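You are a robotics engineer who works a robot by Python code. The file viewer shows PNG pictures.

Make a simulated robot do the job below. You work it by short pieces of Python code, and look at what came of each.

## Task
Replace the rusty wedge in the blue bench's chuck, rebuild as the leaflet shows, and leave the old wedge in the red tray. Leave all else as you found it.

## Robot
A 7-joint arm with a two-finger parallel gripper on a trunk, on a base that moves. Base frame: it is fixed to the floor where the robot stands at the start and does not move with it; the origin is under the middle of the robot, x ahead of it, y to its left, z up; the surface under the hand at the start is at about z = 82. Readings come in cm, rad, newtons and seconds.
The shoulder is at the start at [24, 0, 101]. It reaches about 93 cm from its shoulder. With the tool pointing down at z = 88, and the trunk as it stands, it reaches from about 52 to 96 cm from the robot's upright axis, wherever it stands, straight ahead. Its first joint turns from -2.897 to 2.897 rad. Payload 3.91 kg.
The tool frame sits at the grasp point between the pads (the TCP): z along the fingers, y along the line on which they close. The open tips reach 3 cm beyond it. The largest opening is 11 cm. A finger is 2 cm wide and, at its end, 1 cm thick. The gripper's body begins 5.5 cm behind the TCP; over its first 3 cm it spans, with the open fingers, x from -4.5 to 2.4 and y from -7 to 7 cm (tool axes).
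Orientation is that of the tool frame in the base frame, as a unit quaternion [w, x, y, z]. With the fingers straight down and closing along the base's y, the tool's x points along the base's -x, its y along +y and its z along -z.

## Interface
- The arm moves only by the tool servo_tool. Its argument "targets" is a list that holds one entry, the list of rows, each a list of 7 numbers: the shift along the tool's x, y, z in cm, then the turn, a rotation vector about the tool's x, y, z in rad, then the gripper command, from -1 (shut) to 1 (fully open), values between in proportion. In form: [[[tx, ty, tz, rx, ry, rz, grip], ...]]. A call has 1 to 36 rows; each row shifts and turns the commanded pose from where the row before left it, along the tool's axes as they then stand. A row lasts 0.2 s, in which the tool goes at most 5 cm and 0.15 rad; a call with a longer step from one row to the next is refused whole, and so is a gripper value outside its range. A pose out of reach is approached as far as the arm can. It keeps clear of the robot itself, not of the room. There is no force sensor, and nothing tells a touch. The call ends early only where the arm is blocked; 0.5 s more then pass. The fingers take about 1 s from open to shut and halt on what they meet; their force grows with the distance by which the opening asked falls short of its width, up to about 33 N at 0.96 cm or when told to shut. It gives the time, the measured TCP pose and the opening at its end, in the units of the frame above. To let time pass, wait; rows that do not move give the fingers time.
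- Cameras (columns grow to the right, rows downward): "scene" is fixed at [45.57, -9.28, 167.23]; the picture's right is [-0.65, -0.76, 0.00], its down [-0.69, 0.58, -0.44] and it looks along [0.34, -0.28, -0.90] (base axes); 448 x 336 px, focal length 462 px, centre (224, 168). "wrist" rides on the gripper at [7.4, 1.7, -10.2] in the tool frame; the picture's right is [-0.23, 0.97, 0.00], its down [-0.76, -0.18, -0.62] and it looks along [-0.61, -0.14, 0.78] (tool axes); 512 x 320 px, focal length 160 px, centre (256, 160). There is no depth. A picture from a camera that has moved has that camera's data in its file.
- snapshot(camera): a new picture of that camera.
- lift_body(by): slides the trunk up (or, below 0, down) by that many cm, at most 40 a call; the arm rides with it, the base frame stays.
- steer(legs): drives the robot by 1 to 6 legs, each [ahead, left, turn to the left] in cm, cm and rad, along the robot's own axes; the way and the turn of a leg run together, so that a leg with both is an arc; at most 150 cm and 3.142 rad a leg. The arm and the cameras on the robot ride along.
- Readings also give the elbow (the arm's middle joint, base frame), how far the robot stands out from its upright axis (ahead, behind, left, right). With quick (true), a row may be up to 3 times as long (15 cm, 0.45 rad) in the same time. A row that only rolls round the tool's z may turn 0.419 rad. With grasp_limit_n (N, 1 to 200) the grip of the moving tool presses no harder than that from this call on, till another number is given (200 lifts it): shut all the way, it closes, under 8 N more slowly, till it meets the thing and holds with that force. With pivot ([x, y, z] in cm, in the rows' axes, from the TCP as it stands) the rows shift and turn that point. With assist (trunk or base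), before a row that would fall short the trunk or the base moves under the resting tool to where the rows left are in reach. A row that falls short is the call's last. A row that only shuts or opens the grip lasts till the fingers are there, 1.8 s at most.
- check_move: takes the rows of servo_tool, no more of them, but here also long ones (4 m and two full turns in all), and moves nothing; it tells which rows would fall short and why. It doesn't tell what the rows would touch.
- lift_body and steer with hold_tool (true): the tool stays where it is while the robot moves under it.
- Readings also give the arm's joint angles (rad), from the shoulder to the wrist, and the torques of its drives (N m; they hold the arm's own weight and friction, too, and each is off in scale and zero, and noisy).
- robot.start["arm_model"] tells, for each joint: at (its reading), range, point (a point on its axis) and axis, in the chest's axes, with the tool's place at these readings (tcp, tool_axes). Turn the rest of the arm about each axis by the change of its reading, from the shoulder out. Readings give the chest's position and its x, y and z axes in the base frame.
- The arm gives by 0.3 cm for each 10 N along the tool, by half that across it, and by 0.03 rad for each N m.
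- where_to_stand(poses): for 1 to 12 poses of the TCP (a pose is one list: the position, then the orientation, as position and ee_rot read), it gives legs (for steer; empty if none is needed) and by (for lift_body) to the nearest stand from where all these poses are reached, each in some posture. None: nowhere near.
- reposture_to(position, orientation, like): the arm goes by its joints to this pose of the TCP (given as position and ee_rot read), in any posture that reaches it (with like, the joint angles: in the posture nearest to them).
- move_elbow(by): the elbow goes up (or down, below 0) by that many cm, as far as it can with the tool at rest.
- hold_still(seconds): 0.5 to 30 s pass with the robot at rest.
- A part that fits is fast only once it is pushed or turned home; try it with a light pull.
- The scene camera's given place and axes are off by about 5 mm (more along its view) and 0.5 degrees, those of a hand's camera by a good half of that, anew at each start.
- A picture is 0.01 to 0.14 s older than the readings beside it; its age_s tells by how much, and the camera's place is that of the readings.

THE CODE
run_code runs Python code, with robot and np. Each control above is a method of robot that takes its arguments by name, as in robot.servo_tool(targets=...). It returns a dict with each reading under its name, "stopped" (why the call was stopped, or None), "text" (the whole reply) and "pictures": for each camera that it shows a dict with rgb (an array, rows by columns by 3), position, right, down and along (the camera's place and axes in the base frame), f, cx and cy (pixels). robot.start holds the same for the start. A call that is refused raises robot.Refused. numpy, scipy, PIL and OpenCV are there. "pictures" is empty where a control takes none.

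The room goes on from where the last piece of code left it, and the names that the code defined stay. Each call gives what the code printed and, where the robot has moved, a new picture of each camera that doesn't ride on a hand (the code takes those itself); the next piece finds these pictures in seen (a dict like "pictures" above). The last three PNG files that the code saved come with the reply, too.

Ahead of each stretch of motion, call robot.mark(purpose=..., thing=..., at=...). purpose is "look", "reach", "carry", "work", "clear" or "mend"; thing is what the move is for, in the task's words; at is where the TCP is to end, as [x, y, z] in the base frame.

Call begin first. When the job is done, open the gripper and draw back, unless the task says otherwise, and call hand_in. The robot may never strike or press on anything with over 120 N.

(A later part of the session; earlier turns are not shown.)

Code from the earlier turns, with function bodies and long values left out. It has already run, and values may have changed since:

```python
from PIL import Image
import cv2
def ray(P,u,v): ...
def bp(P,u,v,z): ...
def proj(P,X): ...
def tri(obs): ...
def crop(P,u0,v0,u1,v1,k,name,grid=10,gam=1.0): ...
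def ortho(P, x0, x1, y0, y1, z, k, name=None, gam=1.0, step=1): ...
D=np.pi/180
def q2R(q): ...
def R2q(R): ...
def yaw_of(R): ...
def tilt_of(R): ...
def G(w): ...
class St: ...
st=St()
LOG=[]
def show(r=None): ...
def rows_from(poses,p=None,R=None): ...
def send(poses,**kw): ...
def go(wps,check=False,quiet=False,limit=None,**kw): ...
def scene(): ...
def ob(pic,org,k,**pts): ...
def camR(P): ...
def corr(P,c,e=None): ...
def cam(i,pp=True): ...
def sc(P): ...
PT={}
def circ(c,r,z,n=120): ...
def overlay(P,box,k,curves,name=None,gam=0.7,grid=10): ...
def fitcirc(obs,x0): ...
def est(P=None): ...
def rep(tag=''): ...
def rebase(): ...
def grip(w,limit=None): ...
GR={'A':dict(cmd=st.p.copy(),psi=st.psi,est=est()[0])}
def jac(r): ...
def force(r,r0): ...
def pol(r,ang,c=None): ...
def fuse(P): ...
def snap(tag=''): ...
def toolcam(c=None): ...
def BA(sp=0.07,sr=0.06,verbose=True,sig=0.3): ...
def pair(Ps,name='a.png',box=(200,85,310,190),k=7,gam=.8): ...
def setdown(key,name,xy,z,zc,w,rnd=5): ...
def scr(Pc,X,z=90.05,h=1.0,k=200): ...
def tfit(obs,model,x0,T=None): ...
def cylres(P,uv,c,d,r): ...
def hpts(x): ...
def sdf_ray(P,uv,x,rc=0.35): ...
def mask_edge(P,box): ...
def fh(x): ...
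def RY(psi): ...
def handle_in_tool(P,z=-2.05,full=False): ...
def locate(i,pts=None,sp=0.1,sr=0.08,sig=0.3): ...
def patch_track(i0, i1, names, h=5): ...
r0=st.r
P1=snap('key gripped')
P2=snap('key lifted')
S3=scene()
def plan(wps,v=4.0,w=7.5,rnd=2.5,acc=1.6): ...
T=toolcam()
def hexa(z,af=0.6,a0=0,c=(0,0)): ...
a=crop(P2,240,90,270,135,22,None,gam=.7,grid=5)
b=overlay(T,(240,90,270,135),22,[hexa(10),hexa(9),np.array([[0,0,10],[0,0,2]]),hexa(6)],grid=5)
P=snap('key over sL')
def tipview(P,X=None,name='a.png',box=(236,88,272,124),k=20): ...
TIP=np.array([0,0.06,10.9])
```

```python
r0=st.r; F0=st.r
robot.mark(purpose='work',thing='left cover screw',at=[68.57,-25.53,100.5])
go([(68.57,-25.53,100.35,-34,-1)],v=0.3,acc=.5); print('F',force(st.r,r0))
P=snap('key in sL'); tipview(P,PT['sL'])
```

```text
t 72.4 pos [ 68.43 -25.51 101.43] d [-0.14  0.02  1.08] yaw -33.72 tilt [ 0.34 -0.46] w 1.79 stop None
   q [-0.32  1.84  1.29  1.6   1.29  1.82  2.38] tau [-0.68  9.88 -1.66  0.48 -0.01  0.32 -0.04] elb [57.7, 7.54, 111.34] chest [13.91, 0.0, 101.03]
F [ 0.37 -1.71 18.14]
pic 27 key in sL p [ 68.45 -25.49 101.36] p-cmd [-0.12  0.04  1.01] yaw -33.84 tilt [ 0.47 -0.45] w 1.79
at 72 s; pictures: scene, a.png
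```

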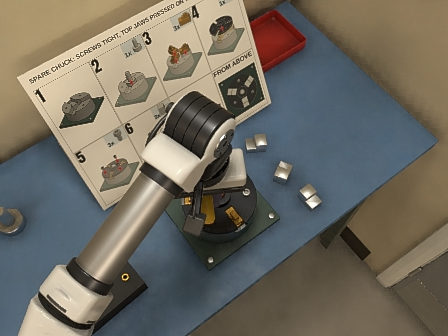

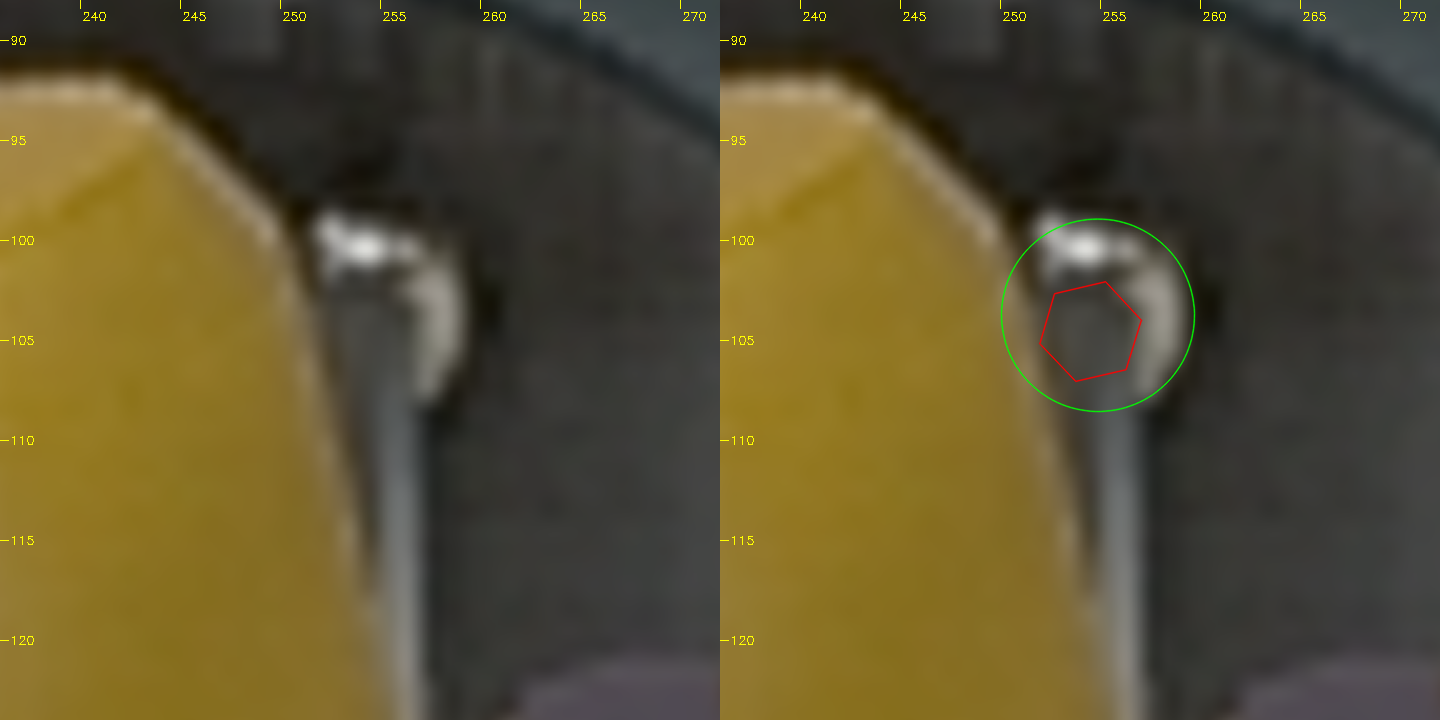

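```python
go([(68.6,-25.52,100.7,-4,-1)],v=2,w=4,acc=1); print('F',force(st.r,r0))
P=snap('key turn 30'); tipview(P,PT['sL'])
```

```text
t 74.7 pos [ 68.54 -25.57 100.87] d [-0.06 -0.05  0.17] yaw -3.90 tilt [-0.   -0.11] w 1.79 stop None
   q [-0.33  1.88  1.34  1.6   1.25  1.78  1.87] tau [-0.31 15.08 -7.06 -1.45 -0.04  0.21 -0.05] elb [57.09, 7.75, 112.72] chest [14.02, 0.02, 100.87]
F [ 0.26 -1.33  2.92]
pic 28 key turn 30 p [ 68.58 -25.52 100.95] p-cmd [-0.02  0.    0.25] yaw -3.96 tilt [ 0.08 -0.02] w 1.79
at 75 s; pictures: scene, a.png
```

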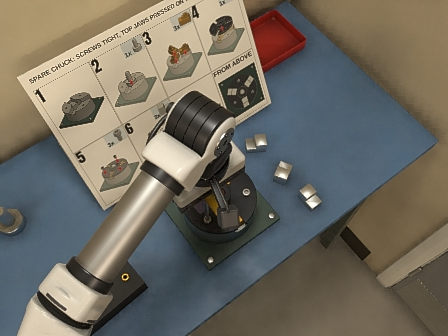

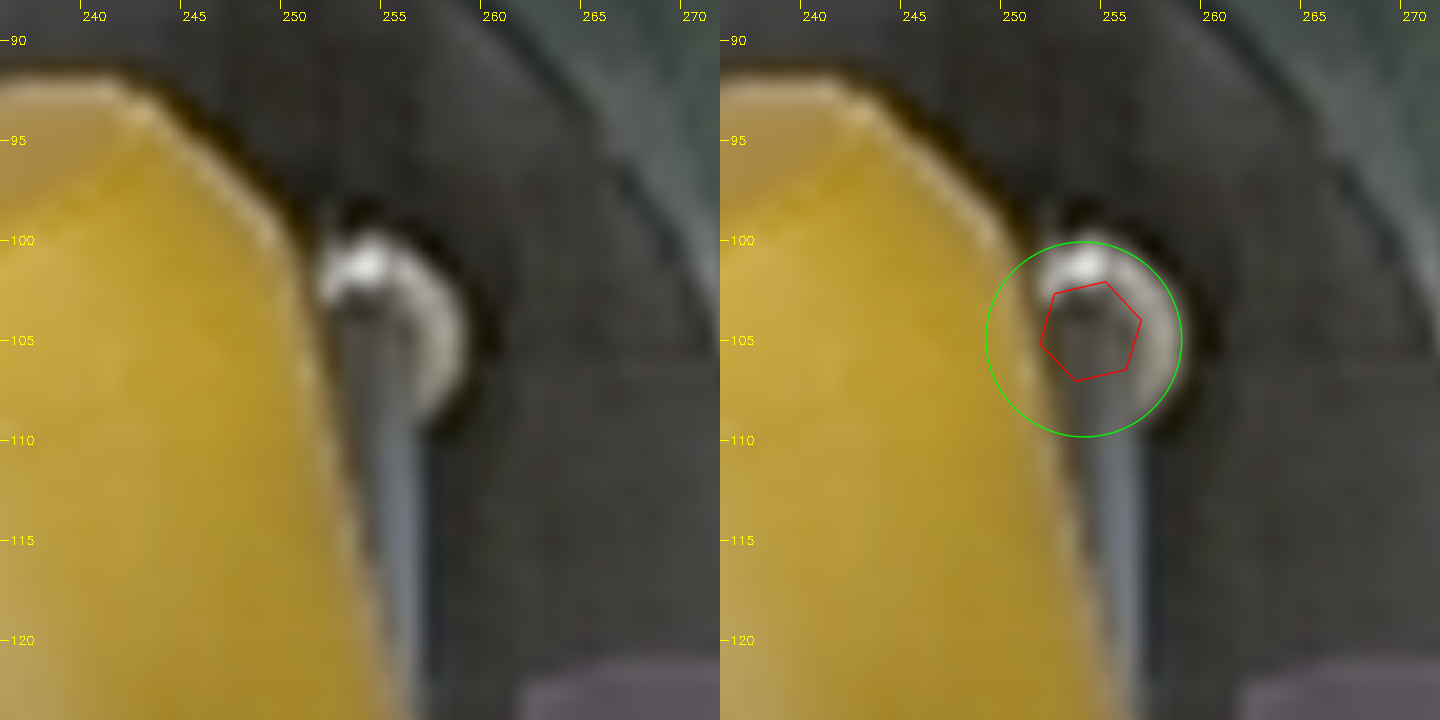

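```python
go([(68.6,-25.52,100.55,86,-1)],v=2,w=7.5,acc=1); print('F',force(st.r,r0))
P=snap('key turn 120'); tipview(P,PT['sL']); crop(P,0,0,512,320,3,'w.png',grid=50)
```

```text
t 77.9 pos [ 68.56 -25.57 100.89] d [-0.04 -0.05  0.34] yaw 86.35 tilt [ 0.24 -0.09] w 1.79 stop None
   q [-0.35  2.    1.45  1.6   1.14  1.67  0.34] tau [ 0.65 13.05 -5.27 -1.45 -0.29  0.24 -0.04] elb [55.64, 7.78, 116.23] chest [13.97, 0.03, 101.05]
F [ 1.09 -1.    7.47]
pic 29 key turn 120 p [ 68.56 -25.52 100.95] p-cmd [-0.04  0.    0.4 ] yaw 86.25 tilt [ 0.06 -0.15] w 1.79
at 78 s; pictures: scene, a.png, w.png
```

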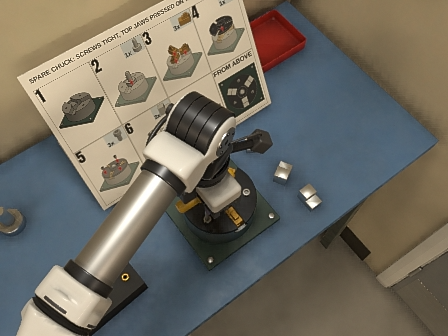

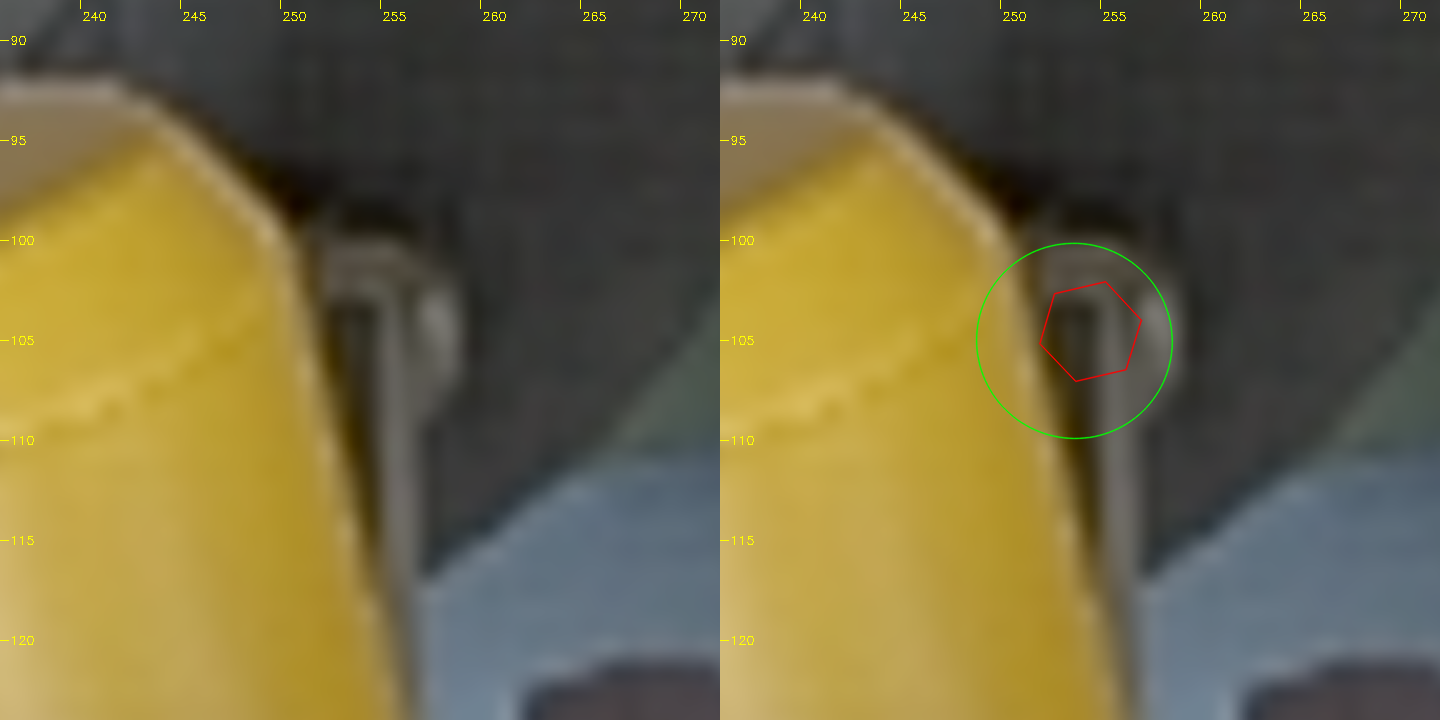

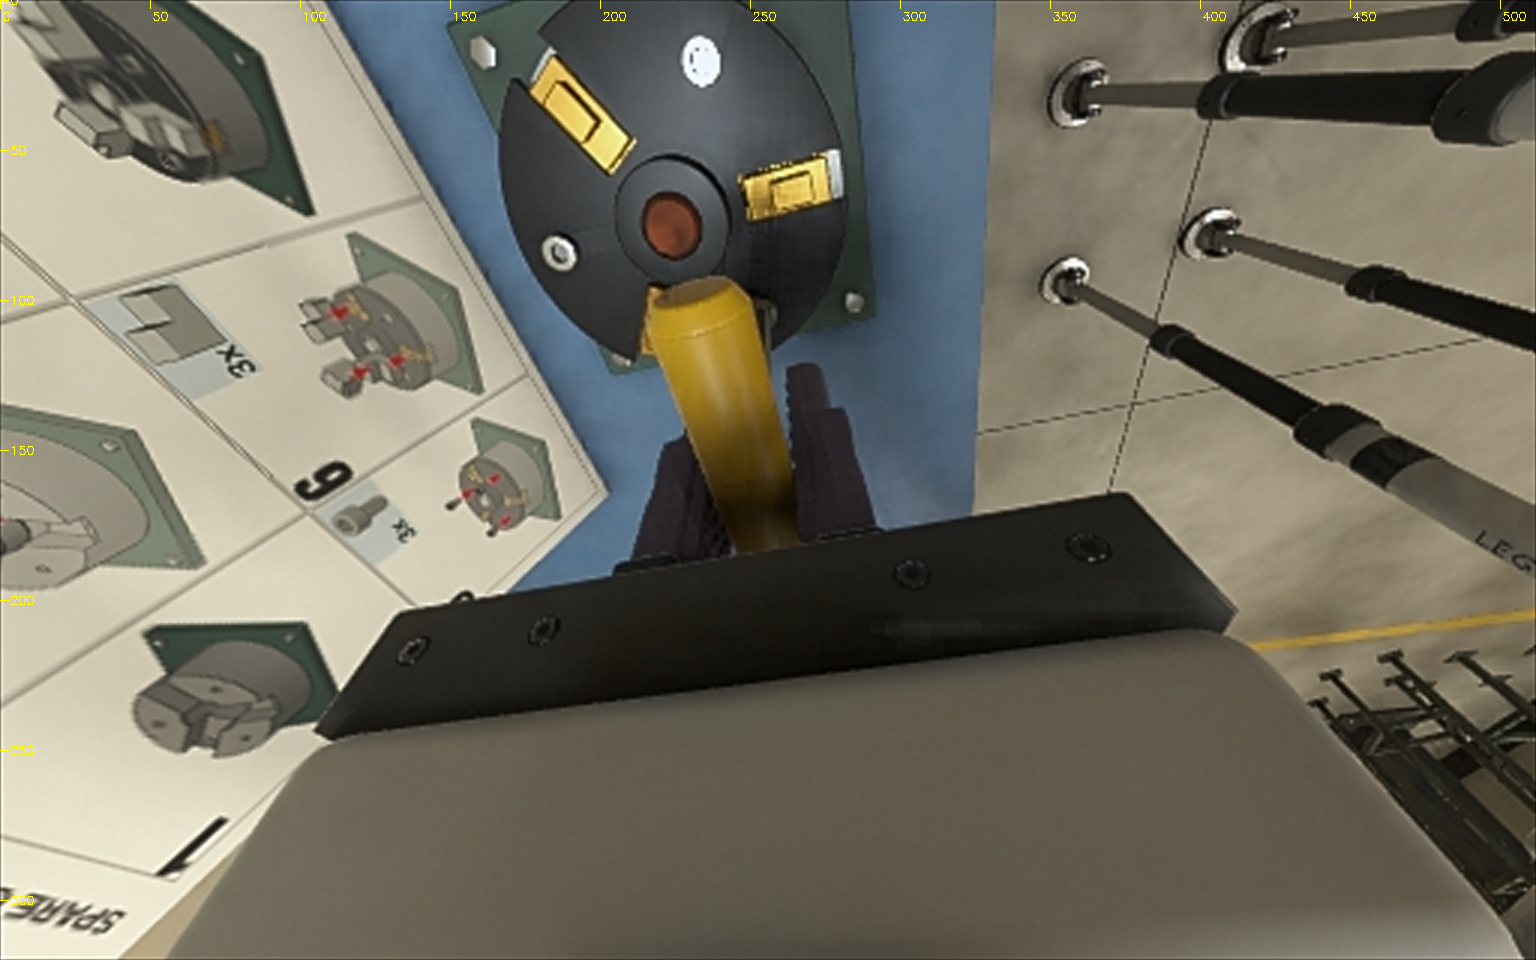

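```python
def roll(psi,vmax=20,acc=8,g=None):
    d=psi-st.psi; n=1
    while True:
        prof=np.minimum(np.minimum(np.arange(1,n+1),np.arange(n,0,-1))*acc,vmax)
        if prof.sum()>=abs(d): break
        n+=1
    ps=st.psi+np.cumsum(prof)/prof.sum()*d
    r=send([(st.p.copy(),RY(a),st.g if g is None else g) for a in ps]); st.psi=psi; return r
roll(266); show(); print('F',force(st.r,r0))
P=snap('key turn 300'); tipview(P,PT['sL']); crop(P,0,0,512,320,3,'w.png',grid=50)
```

```text
t 80.5 pos [ 68.62 -25.5  101.02] d [0.02 0.02 0.47] yaw -93.81 tilt [ 0.31 -0.33] w 1.79 stop None
   q [-0.36  2.02  1.47  1.6   1.12  1.64 -2.79] tau [-0.89 12.74 -4.78 -2.16  0.19  0.27  0.03] elb [55.57, 8.15, 117.04] chest [14.05, -0.01, 101.12]
F [-1.29 -1.96  7.85]
pic 30 key turn 300 p [ 68.58 -25.48 101.06] p-cmd [-0.02  0.04  0.51] yaw -93.93 tilt [ 0.11 -0.32] w 1.79
at 80 s; pictures: scene, a.png, w.png
```

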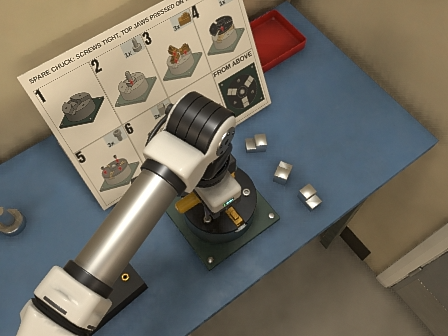

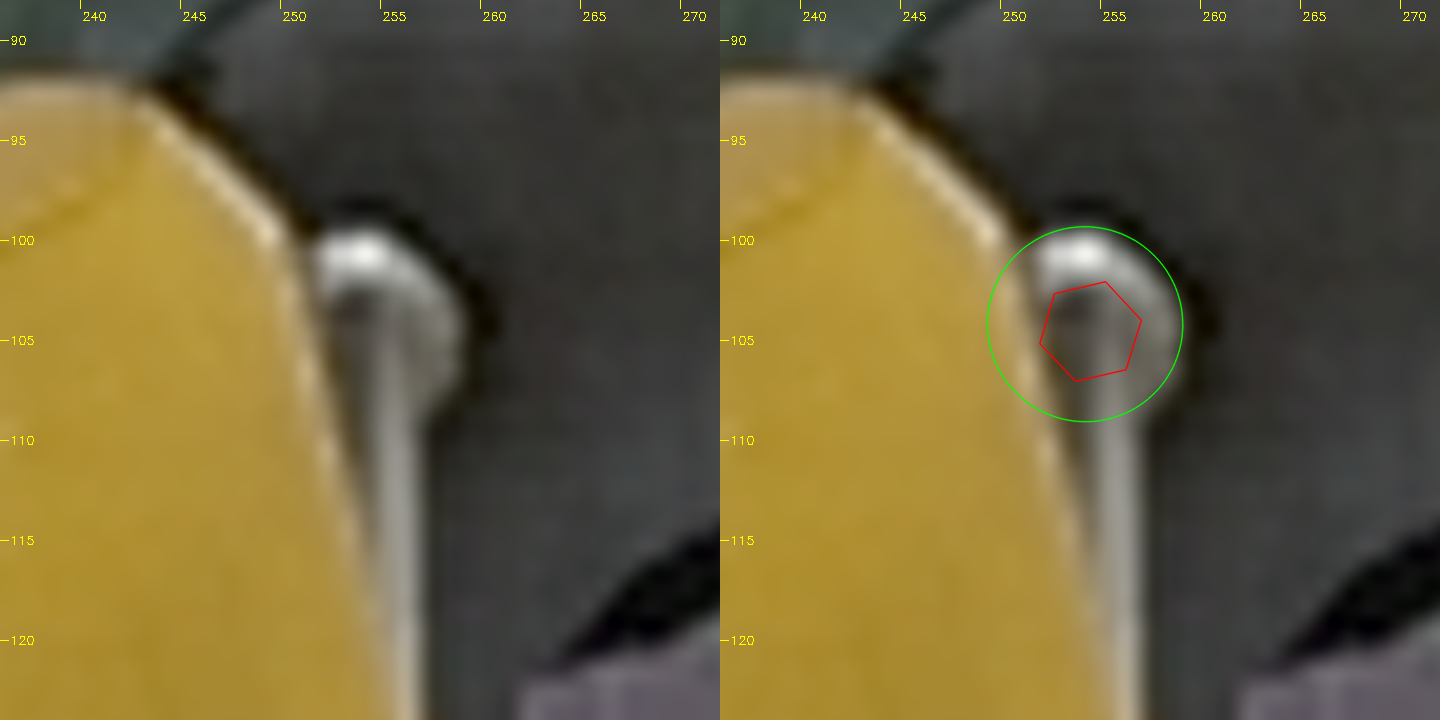

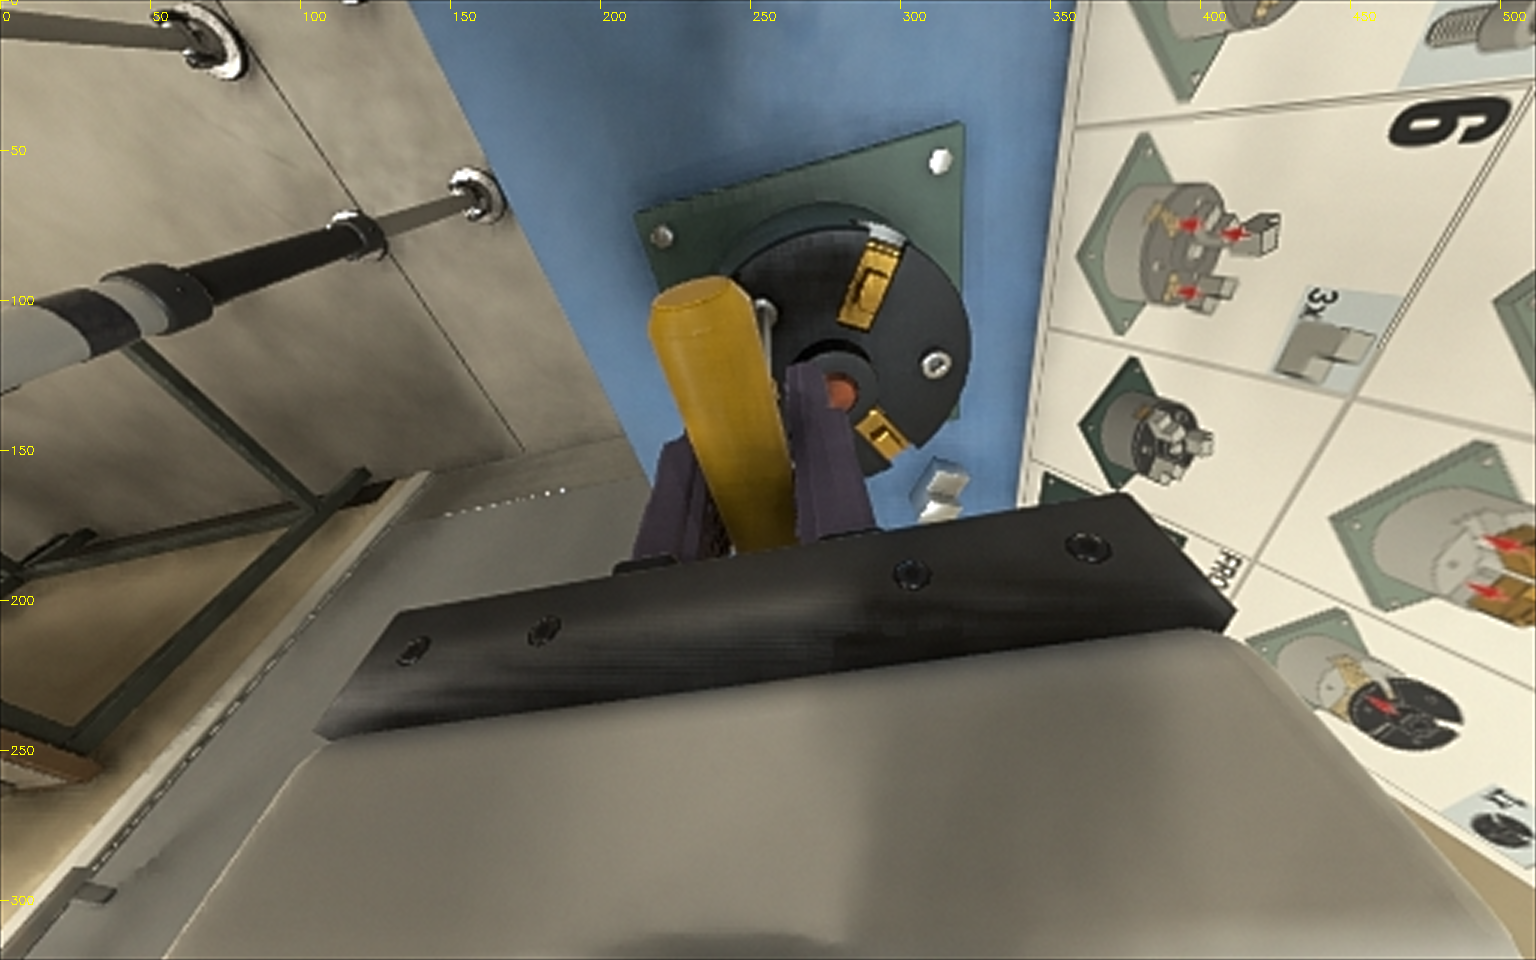

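```python
go([(68.6,-25.52,101.85,266,-1)],v=0.6,acc=.5); print('F',force(st.r,r0))
P=snap('key out'); a=tipview(P,PT['sL'])
roll(38); Pt=snap('title'); crop(Pt,0,0,512,320,3,'w.png',grid=50)
Image.fromarray(crop(Pt,0,200,130,320,9,None,grid=0)[::-1,::-1]).save('t.png')
```

```text
t 81.6 pos [ 68.54 -25.67 102.04] d [-0.06 -0.15  0.19] yaw -93.97 tilt [0.25 0.07] w 1.79 stop None
   q [-0.35  2.04  1.46  1.58  1.1   1.66 -2.78] tau [ 0.03 14.93 -8.12 -2.87 -0.02  0.04  0.08] elb [55.1, 7.77, 117.9] chest [14.1, -0.02, 101.11]
F [-0.47 -0.55  0.4 ]
pic 31 key out p [ 68.49 -25.54 102.07] p-cmd [-0.11 -0.02  0.22] yaw -94.02 tilt [ 0.18 -0.07] w 1.79
pic 32 title p [ 68.63 -25.51 101.96] p-cmd [0.03 0.01 0.11] yaw 37.83 tilt [ 0.09 -0.09] w 1.79
at 85 s; pictures: scene, a.png, w.png, t.png
```

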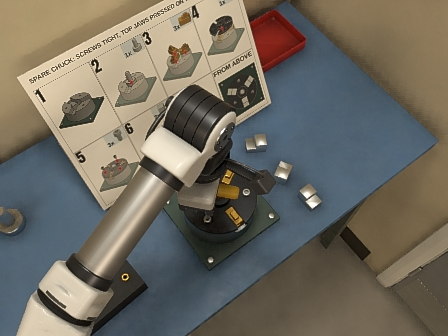

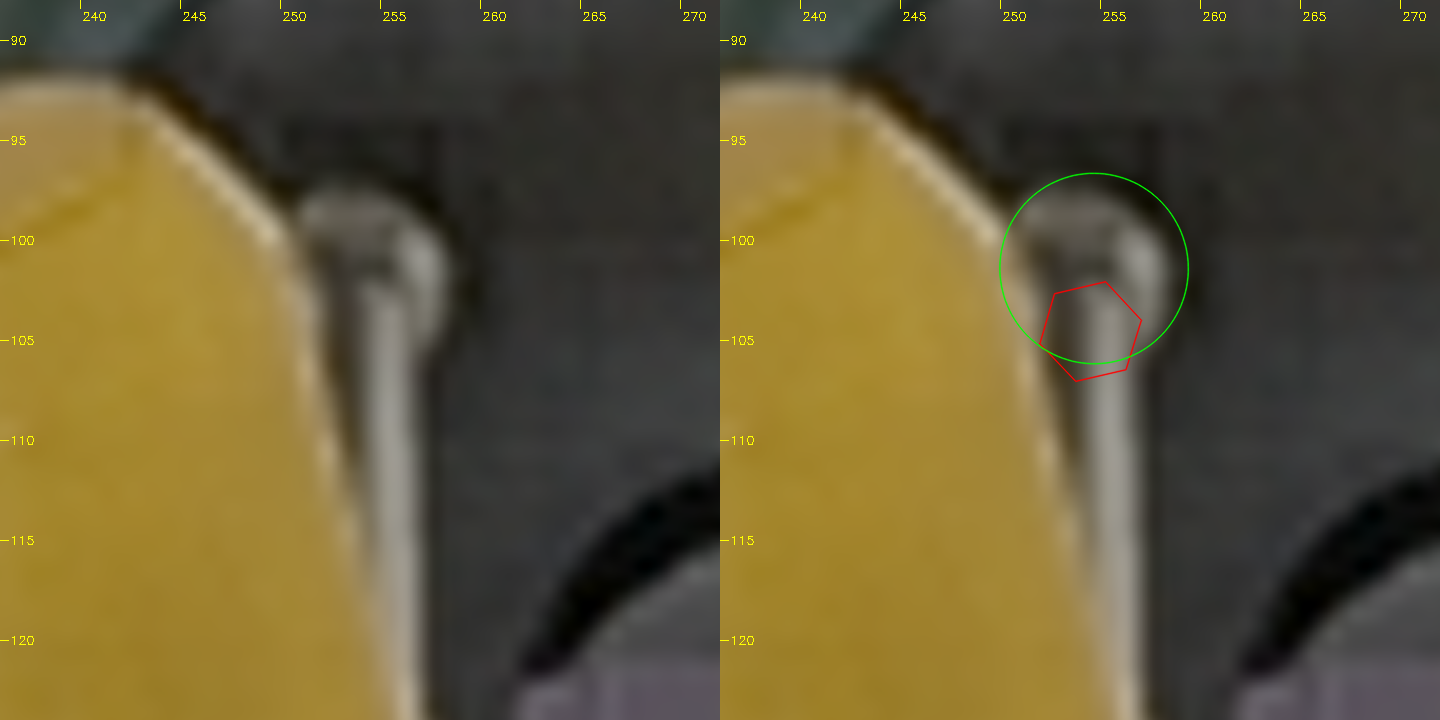

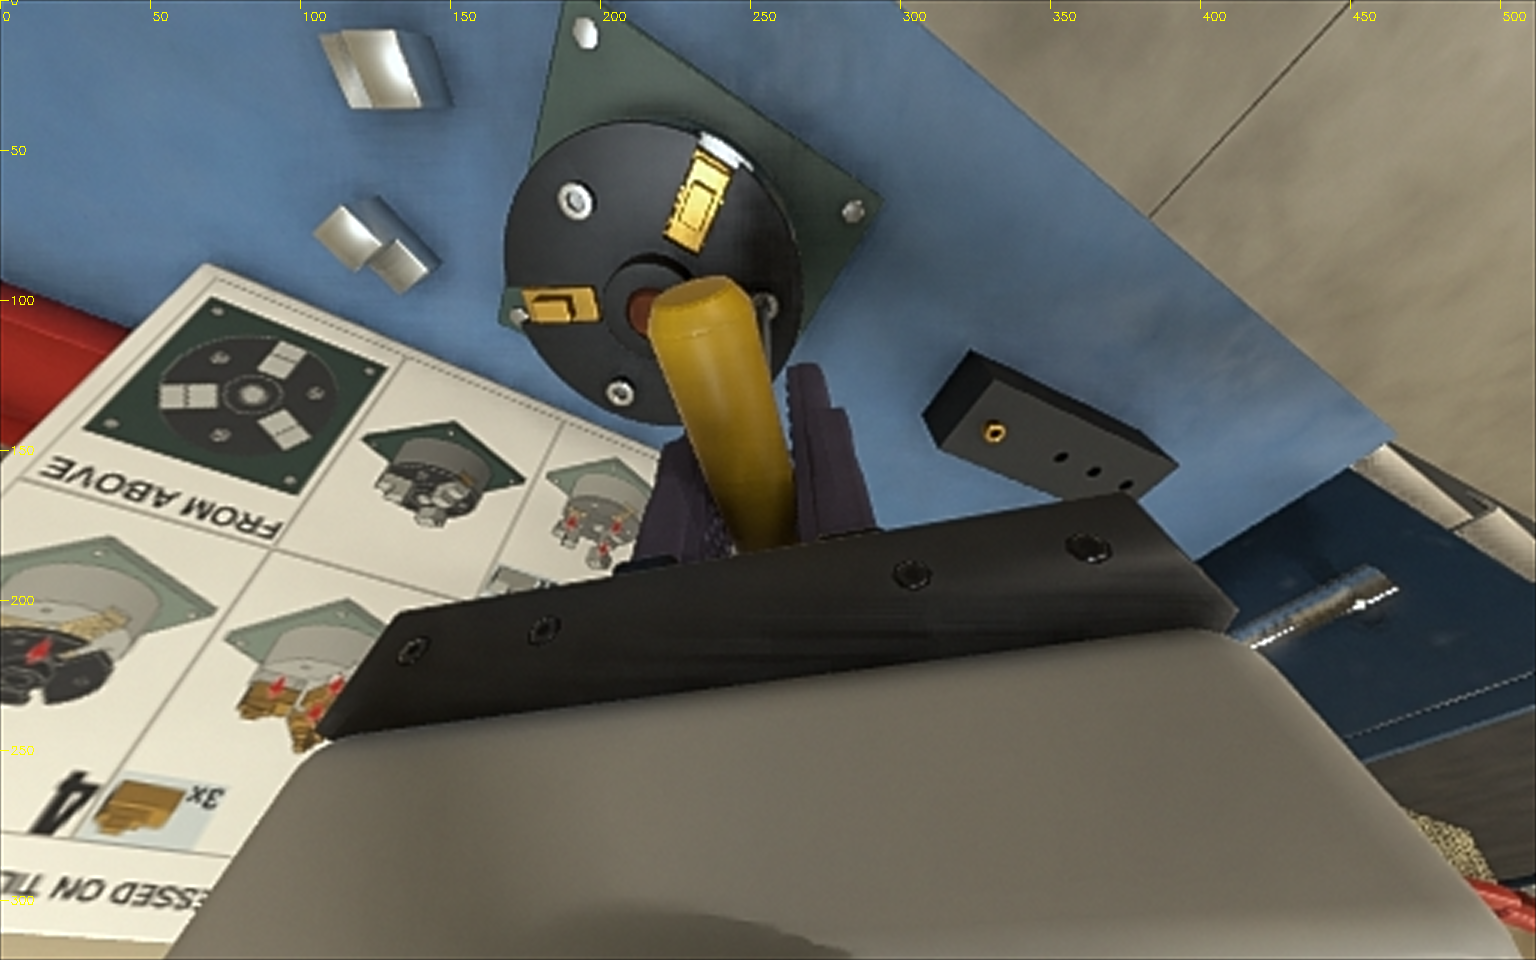

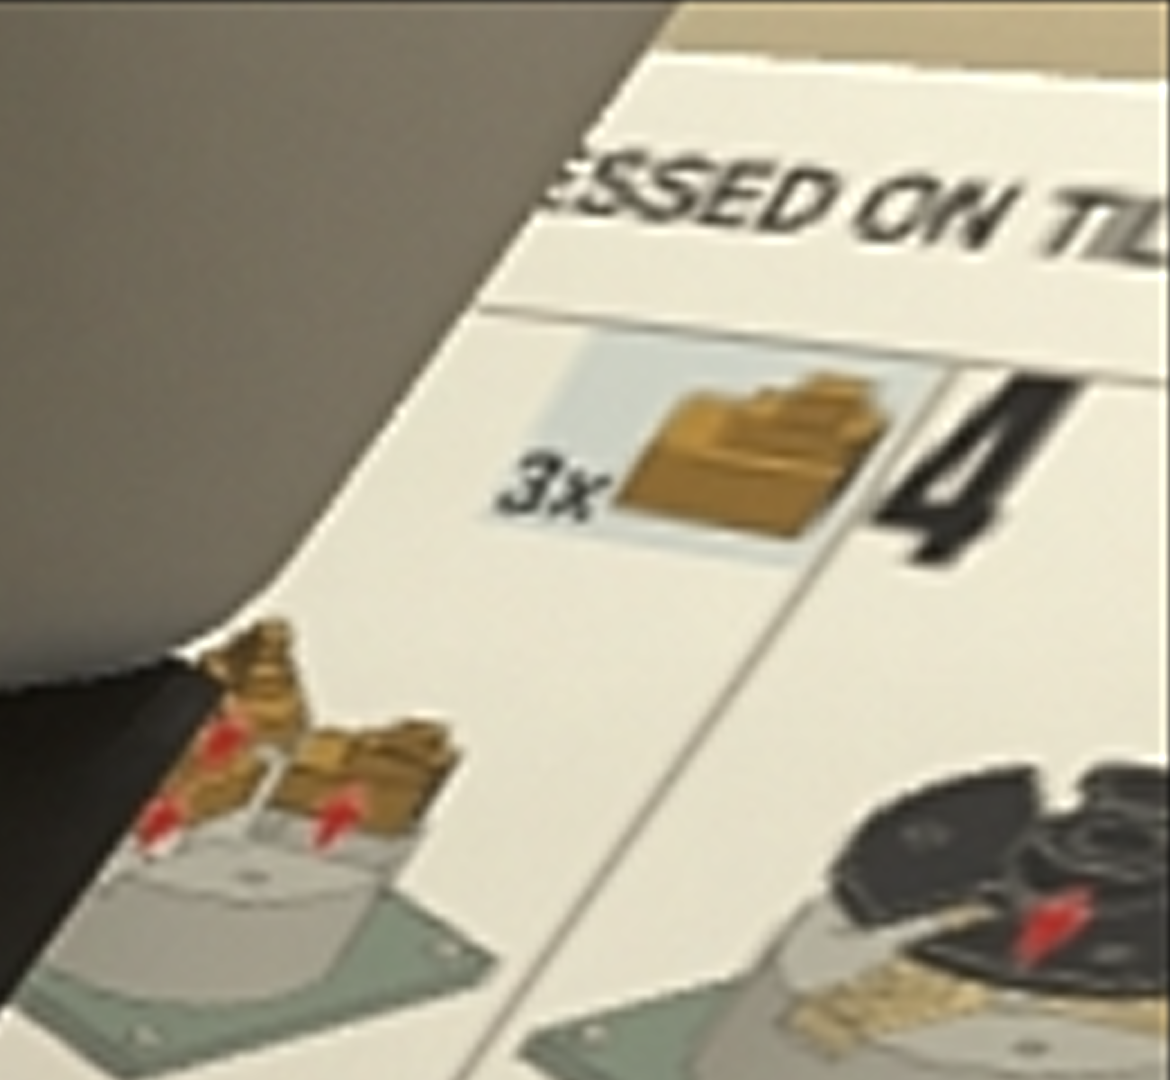

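```python
roll(23); Pt=snap('title2')
Image.fromarray(crop(Pt,0,220,130,320,9,None,grid=0)[::-1,::-1]).save('t.png')
roll(-36); P1=snap('before insert'); r1=st.r
go([(68.6,-25.52,100.7,-36,-1)],v=0.4,acc=.5); print('F',force(st.r,r1))
P2=snap('insert'); Image.fromarray(np.vstack([tipview(P1,PT['sL'],None,k=14),tipview(P2,PT['sL'],None,k=14)])).save('a.png')
```

```text
pic 33 title2 p [ 68.63 -25.52 102.02] p-cmd [0.03 0.   0.17] yaw 22.82 tilt [-0.06 -0.11] w 1.79
pic 34 before insert p [ 68.66 -25.6  101.98] p-cmd [ 0.06 -0.08  0.13] yaw -35.99 tilt [ 0.06 -0.07] w 1.79
t 87.8 pos [ 68.56 -25.59 100.85] d [-0.04 -0.07  0.15] yaw -35.75 tilt [ 0.07 -0.14] w 1.79 stop None
   q [-0.32  1.84  1.31  1.6   1.28  1.82  2.41] tau [ 0.46 13.29 -6.16 -0.95 -0.07 -0.31 -0.05] elb [58.0, 7.5, 111.41] chest [14.02, -0.02, 101.11]
F [0.02 1.46 6.38]
pic 35 insert p [ 68.63 -25.55 100.98] p-cmd [ 0.03 -0.03  0.28] yaw -35.85 tilt [ 0.2  -0.04] w 1.79
at 88 s; pictures: scene, t.png, a.png
```

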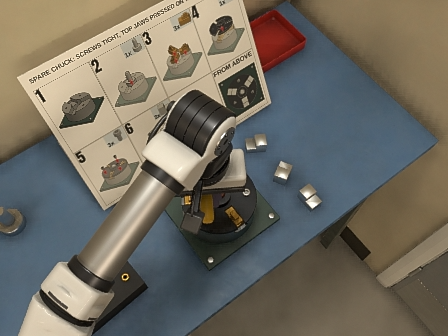

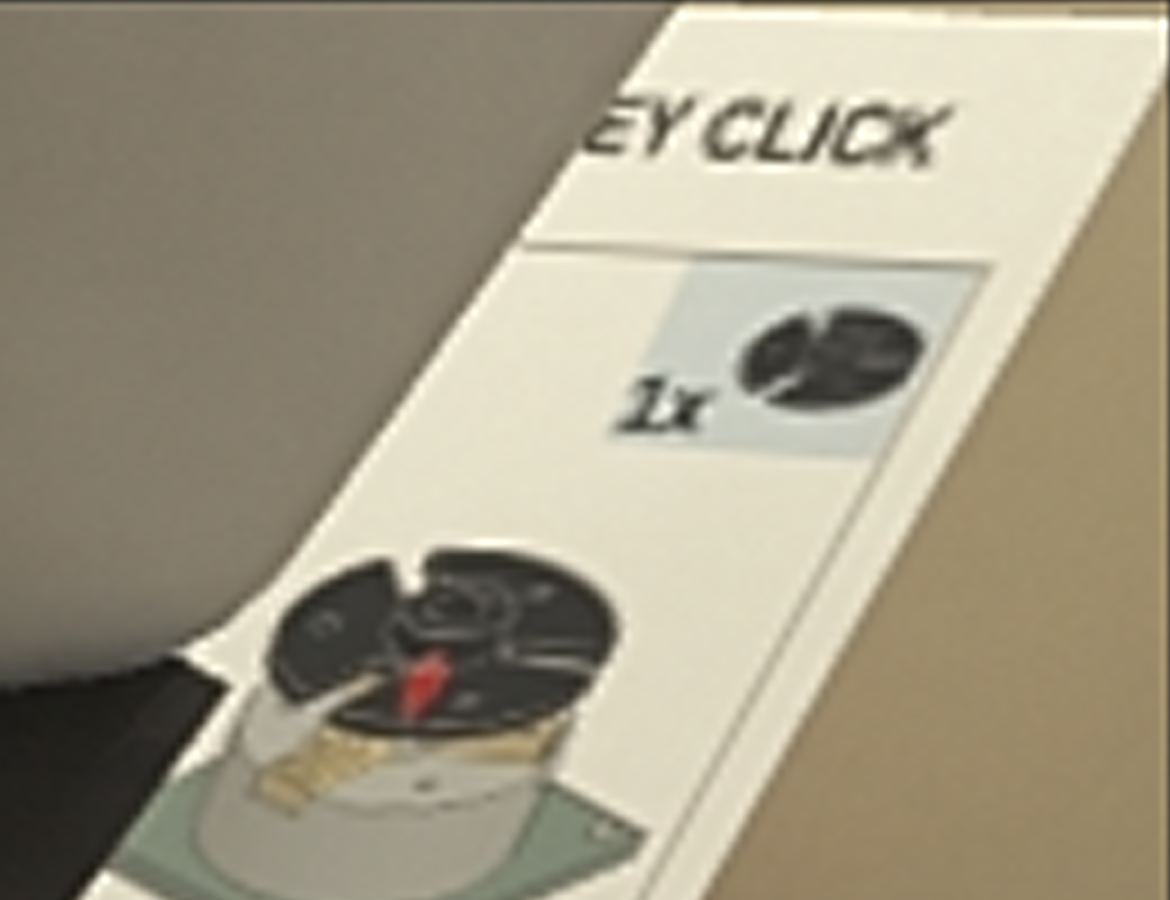

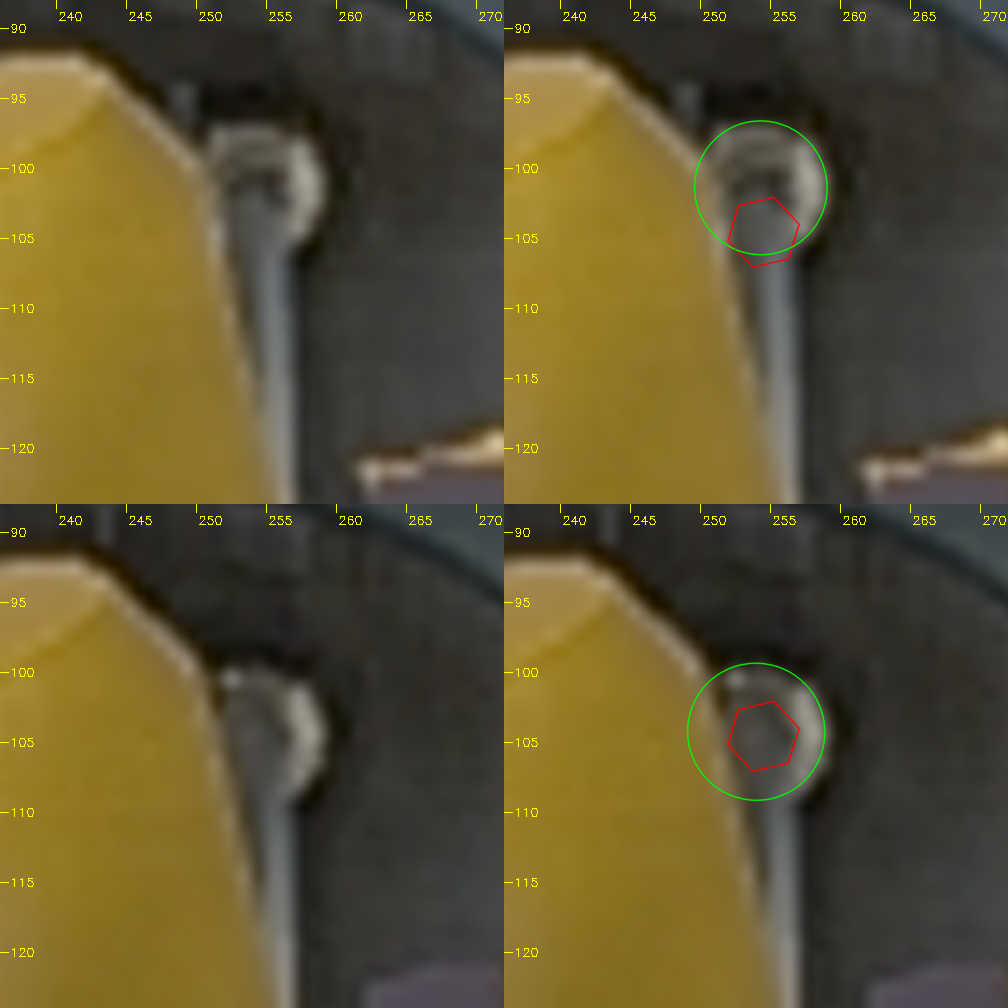

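```python
roll(266); show(); print('F',force(st.r,r0)); P1=snap('stroke 2 end')
go([(68.6,-25.52,101.95,266,-1)],v=0.6,acc=.5); print('F',force(st.r,r0))
P2=snap('key out'); Image.fromarray(np.vstack([tipview(P1,PT['sL'],None,k=14),tipview(P2,PT['sL'],None,k=14)])).save('a.png')
```

```text
t 91.6 pos [ 68.48 -25.55 101.09] d [-0.12 -0.03  0.39] yaw -93.81 tilt [-0.01 -0.32] w 1.79 stop None
   q [-0.36  2.04  1.48  1.59  1.09  1.63 -2.78] tau [-0.57 12.65 -5.25 -2.29  0.07  0.25 -0.01] elb [55.06, 7.88, 117.6] chest [13.98, -0.01, 100.85]
F [-0.79 -1.68  7.08]
pic 36 stroke 2 end p [ 68.51 -25.51 101.1 ] p-cmd [-0.09  0.01  0.4 ] yaw -94.00 tilt [-0.08 -0.41] w 1.79
t 92.6 pos [ 68.6  -25.67 102.08] d [ 0.   -0.15  0.13] yaw -93.73 tilt [-0.33 -0.15] w 1.79 stop None
   q [-0.35  2.06  1.48  1.57  1.08  1.65 -2.77] tau [ 0.41 15.09 -7.98 -3.2  -0.01  0.08  0.03] elb [54.88, 7.56, 118.18] chest [14.01, -0.01, 100.84]
F [-0.51 -0.63 -0.05]
pic 37 key out p [ 68.56 -25.6  102.12] p-cmd [-0.04 -0.08  0.17] yaw -93.88 tilt [-0.19 -0.13] w 1.79
at 93 s; pictures: scene, a.png
```

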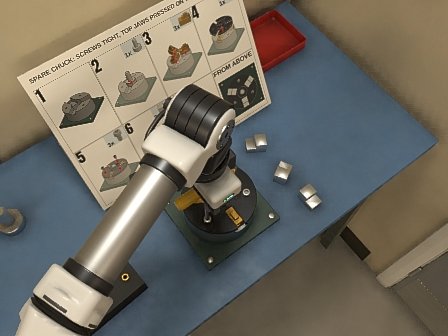

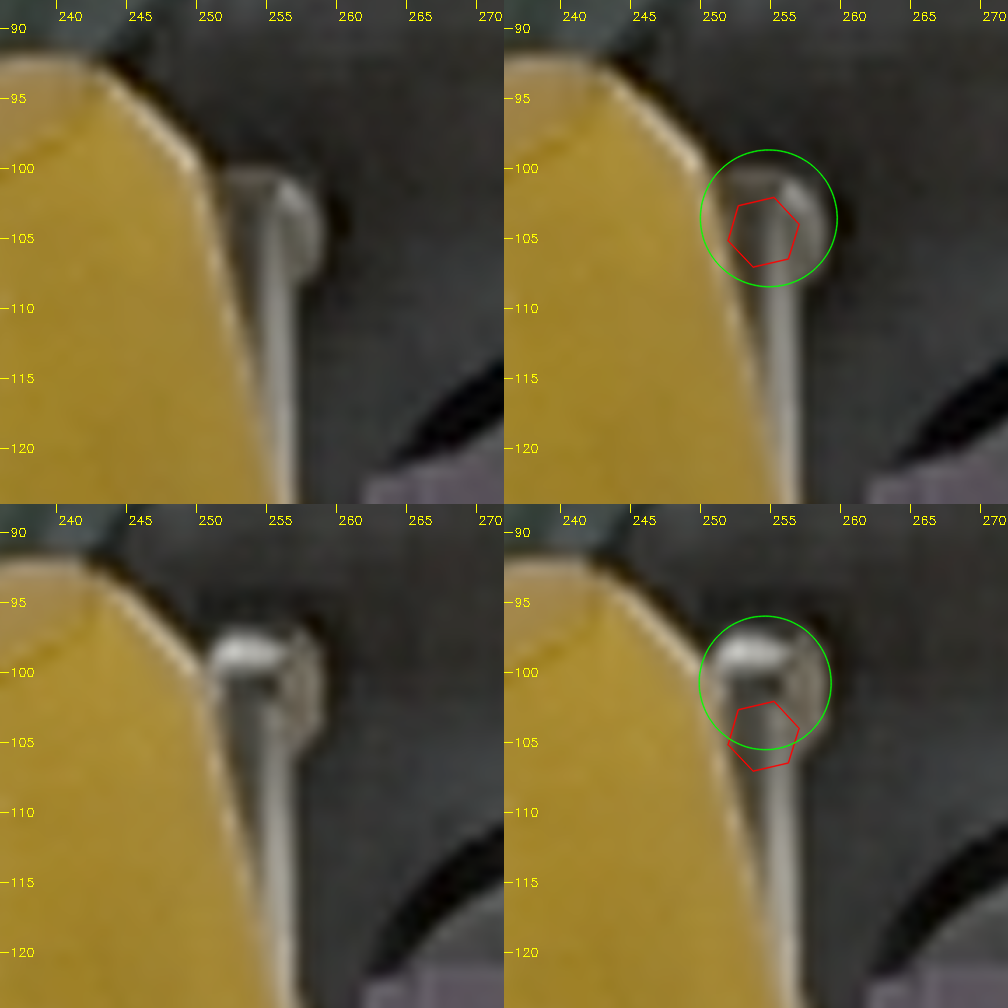

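```python
ob(30,(0,0),3,sF=(936,365),bFL=(940,161),bNL=(661,236),pNL=(636,213))
locate(30)
def track_loc(i0,i1,names):
    pts=patch_track(i0,i1,names); return locate(i1,pts)
NM=['sF','bFL','bNL','pNL']
for i in (31,36,37): track_loc(30,i,NM)
def stroke(xy,zin,X,a0=-36,a1=266,up=1.25):
    roll(a0); r1=st.r
    go([(*xy,zin,a0,-1)],v=0.5,acc=.5,quiet=True); F=force(st.r,r1); P0=snap('insert'); print('  F',F)
    roll(a1); P1=snap('stroke end'); r2=st.r
    go([(*xy,zin+up,a1,-1)],v=0.6,acc=.5,quiet=True); P2=snap('key out'); print('  F',force(r2,st.r),'q7',st.r['joint angles'][6])
    Image.fromarray(np.vstack([tipview(P,X,None,k=11) for P in (P0,P1,P2)])).save('a.png')
    return len(LOG)-2
i=stroke((68.6,-25.52),100.8,PT['sL']); track_loc(30,i,NM); track_loc(30,i+1,NM)
```

```text
located 30 tcp [ 68.63 -25.52 101.1 ] yaw -93.95 tilt [ 0.14 -0.34] res {'sF': [-0.3, -0.1], 'bFL': [0.5, 0.1], 'bNL': [0.6, -0.1], 'pNL': [-0.9, 0.1]}
located 31 tcp [ 68.67 -25.56 102.07] yaw -93.97 tilt [ 0.21 -0.08] res {'sF': [0.1, -0.1], 'bFL': [-0.1, -0.2], 'bNL': [-0.0, 0.6], 'pNL': [0.2, -0.1]}
located 36 tcp [ 68.65 -25.56 101.13] yaw -94.04 tilt [-0.03 -0.42] res {'sF': [-0.0, 0.2], 'bFL': [0.1, 0.2], 'bNL': [0.0, -0.1], 'pNL': [0.0, -0.3]}
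located 37 tcp [ 68.68 -25.6  102.16] yaw -93.78 tilt [-0.18 -0.13] res {'sF': [0.2, -0.2], 'bFL': [0.0, -0.4], 'bNL': [0.1, 0.4], 'pNL': [-0.2, 0.3]}
pic 38 insert p [ 68.58 -25.65 101.17] p-cmd [-0.02 -0.13  0.37] yaw -35.83 tilt [0.17 0.09] w 1.79
  F [-0.46  0.42  6.43]
pic 39 stroke end p [ 68.42 -25.57 101.28] p-cmd [-0.18 -0.05  0.48] yaw -93.91 tilt [ 0.35 -0.17] w 1.79
pic 40 key out p [ 68.54 -25.58 102.25] p-cmd [-0.06 -0.06  0.2 ] yaw -93.94 tilt [0.1  0.01] w 1.79
  F [-0.74 -0.55  9.68] q7 -2.798
located 39 tcp [ 68.6  -25.57 101.26] yaw -93.87 tilt [ 0.38 -0.18] res {'sF': [0.1, -0.1], 'bFL': [-0.0, -0.2], 'bNL': [-0.0, 0.2], 'pNL': [0.2, 0.0]}
located 40 tcp [ 68.66 -25.62 102.22] yaw -93.88 tilt [0.12 0.  ] res {'sF': [0.1, -0.2], 'bFL': [-0.0, -0.2], 'bNL': [-0.0, 0.2], 'pNL': [0.1, 0.2]}
at 103 s; pictures: scene, a.png
```

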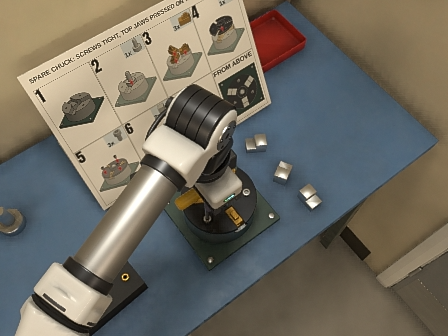

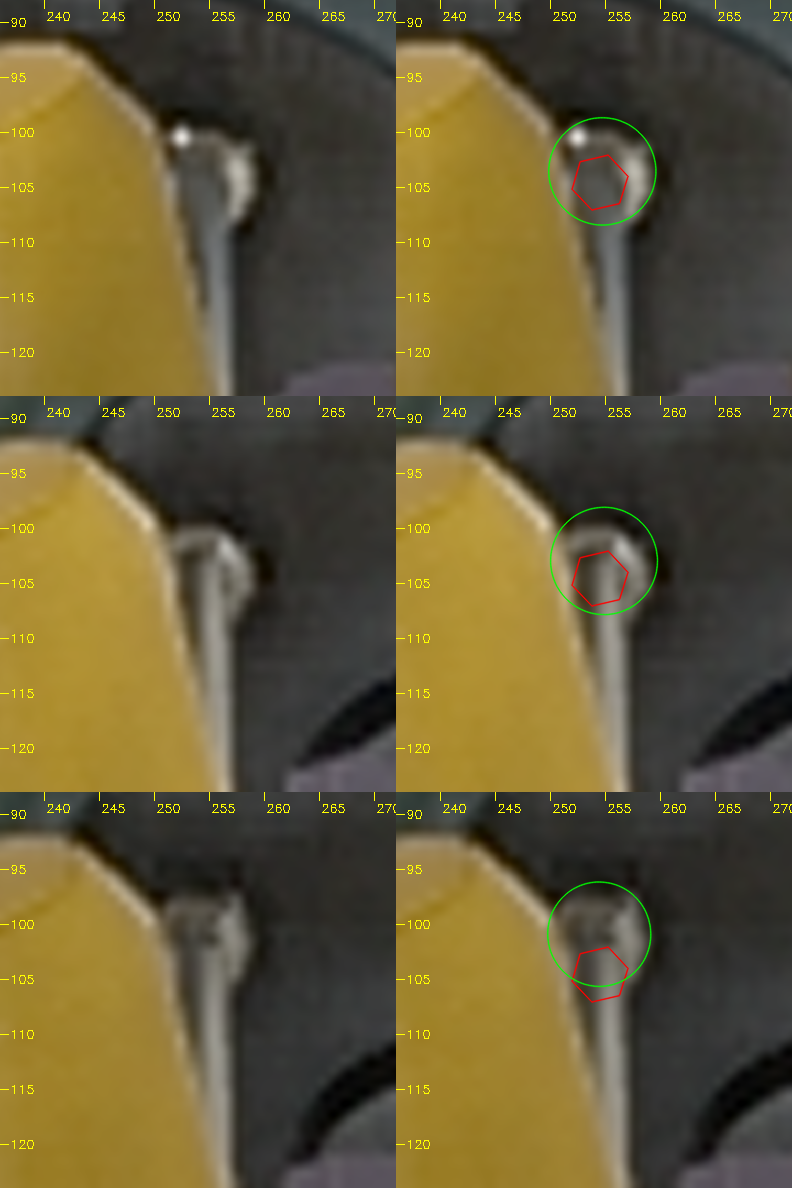

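```python
i=stroke((68.63,-25.5),100.92,PT['sL']); track_loc(30,i,NM); track_loc(30,i+1,NM)
```

```text
pic 41 insert p [ 68.63 -25.56 101.24] p-cmd [ 0.   -0.06  0.32] yaw -35.73 tilt [ 0.25 -0.03] w 1.79
  F [-0.72  0.19  4.85]
pic 42 stroke end p [ 68.55 -25.6  101.33] p-cmd [-0.08 -0.1   0.41] yaw -93.83 tilt [0.12 0.03] w 1.79
pic 43 key out p [ 68.57 -25.55 102.36] p-cmd [-0.06 -0.05  0.19] yaw -93.85 tilt [0.04 0.14] w 1.79
  F [ 1.08 -0.92  5.79] q7 -2.779
located 42 tcp [ 68.66 -25.63 101.34] yaw -93.81 tilt [0.15 0.02] res {'sF': [0.0, -0.0], 'bFL': [0.1, -0.1], 'bNL': [-0.0, 0.2], 'pNL': [0.1, -0.1]}
located 43 tcp [ 68.69 -25.6  102.43] yaw -93.78 tilt [0.05 0.12] res {'sF': [0.2, -0.1], 'bFL': [0.0, -0.2], 'bNL': [0.0, 0.3], 'pNL': [-0.1, 0.2]}
at 112 s; pictures: scene, a.png
```

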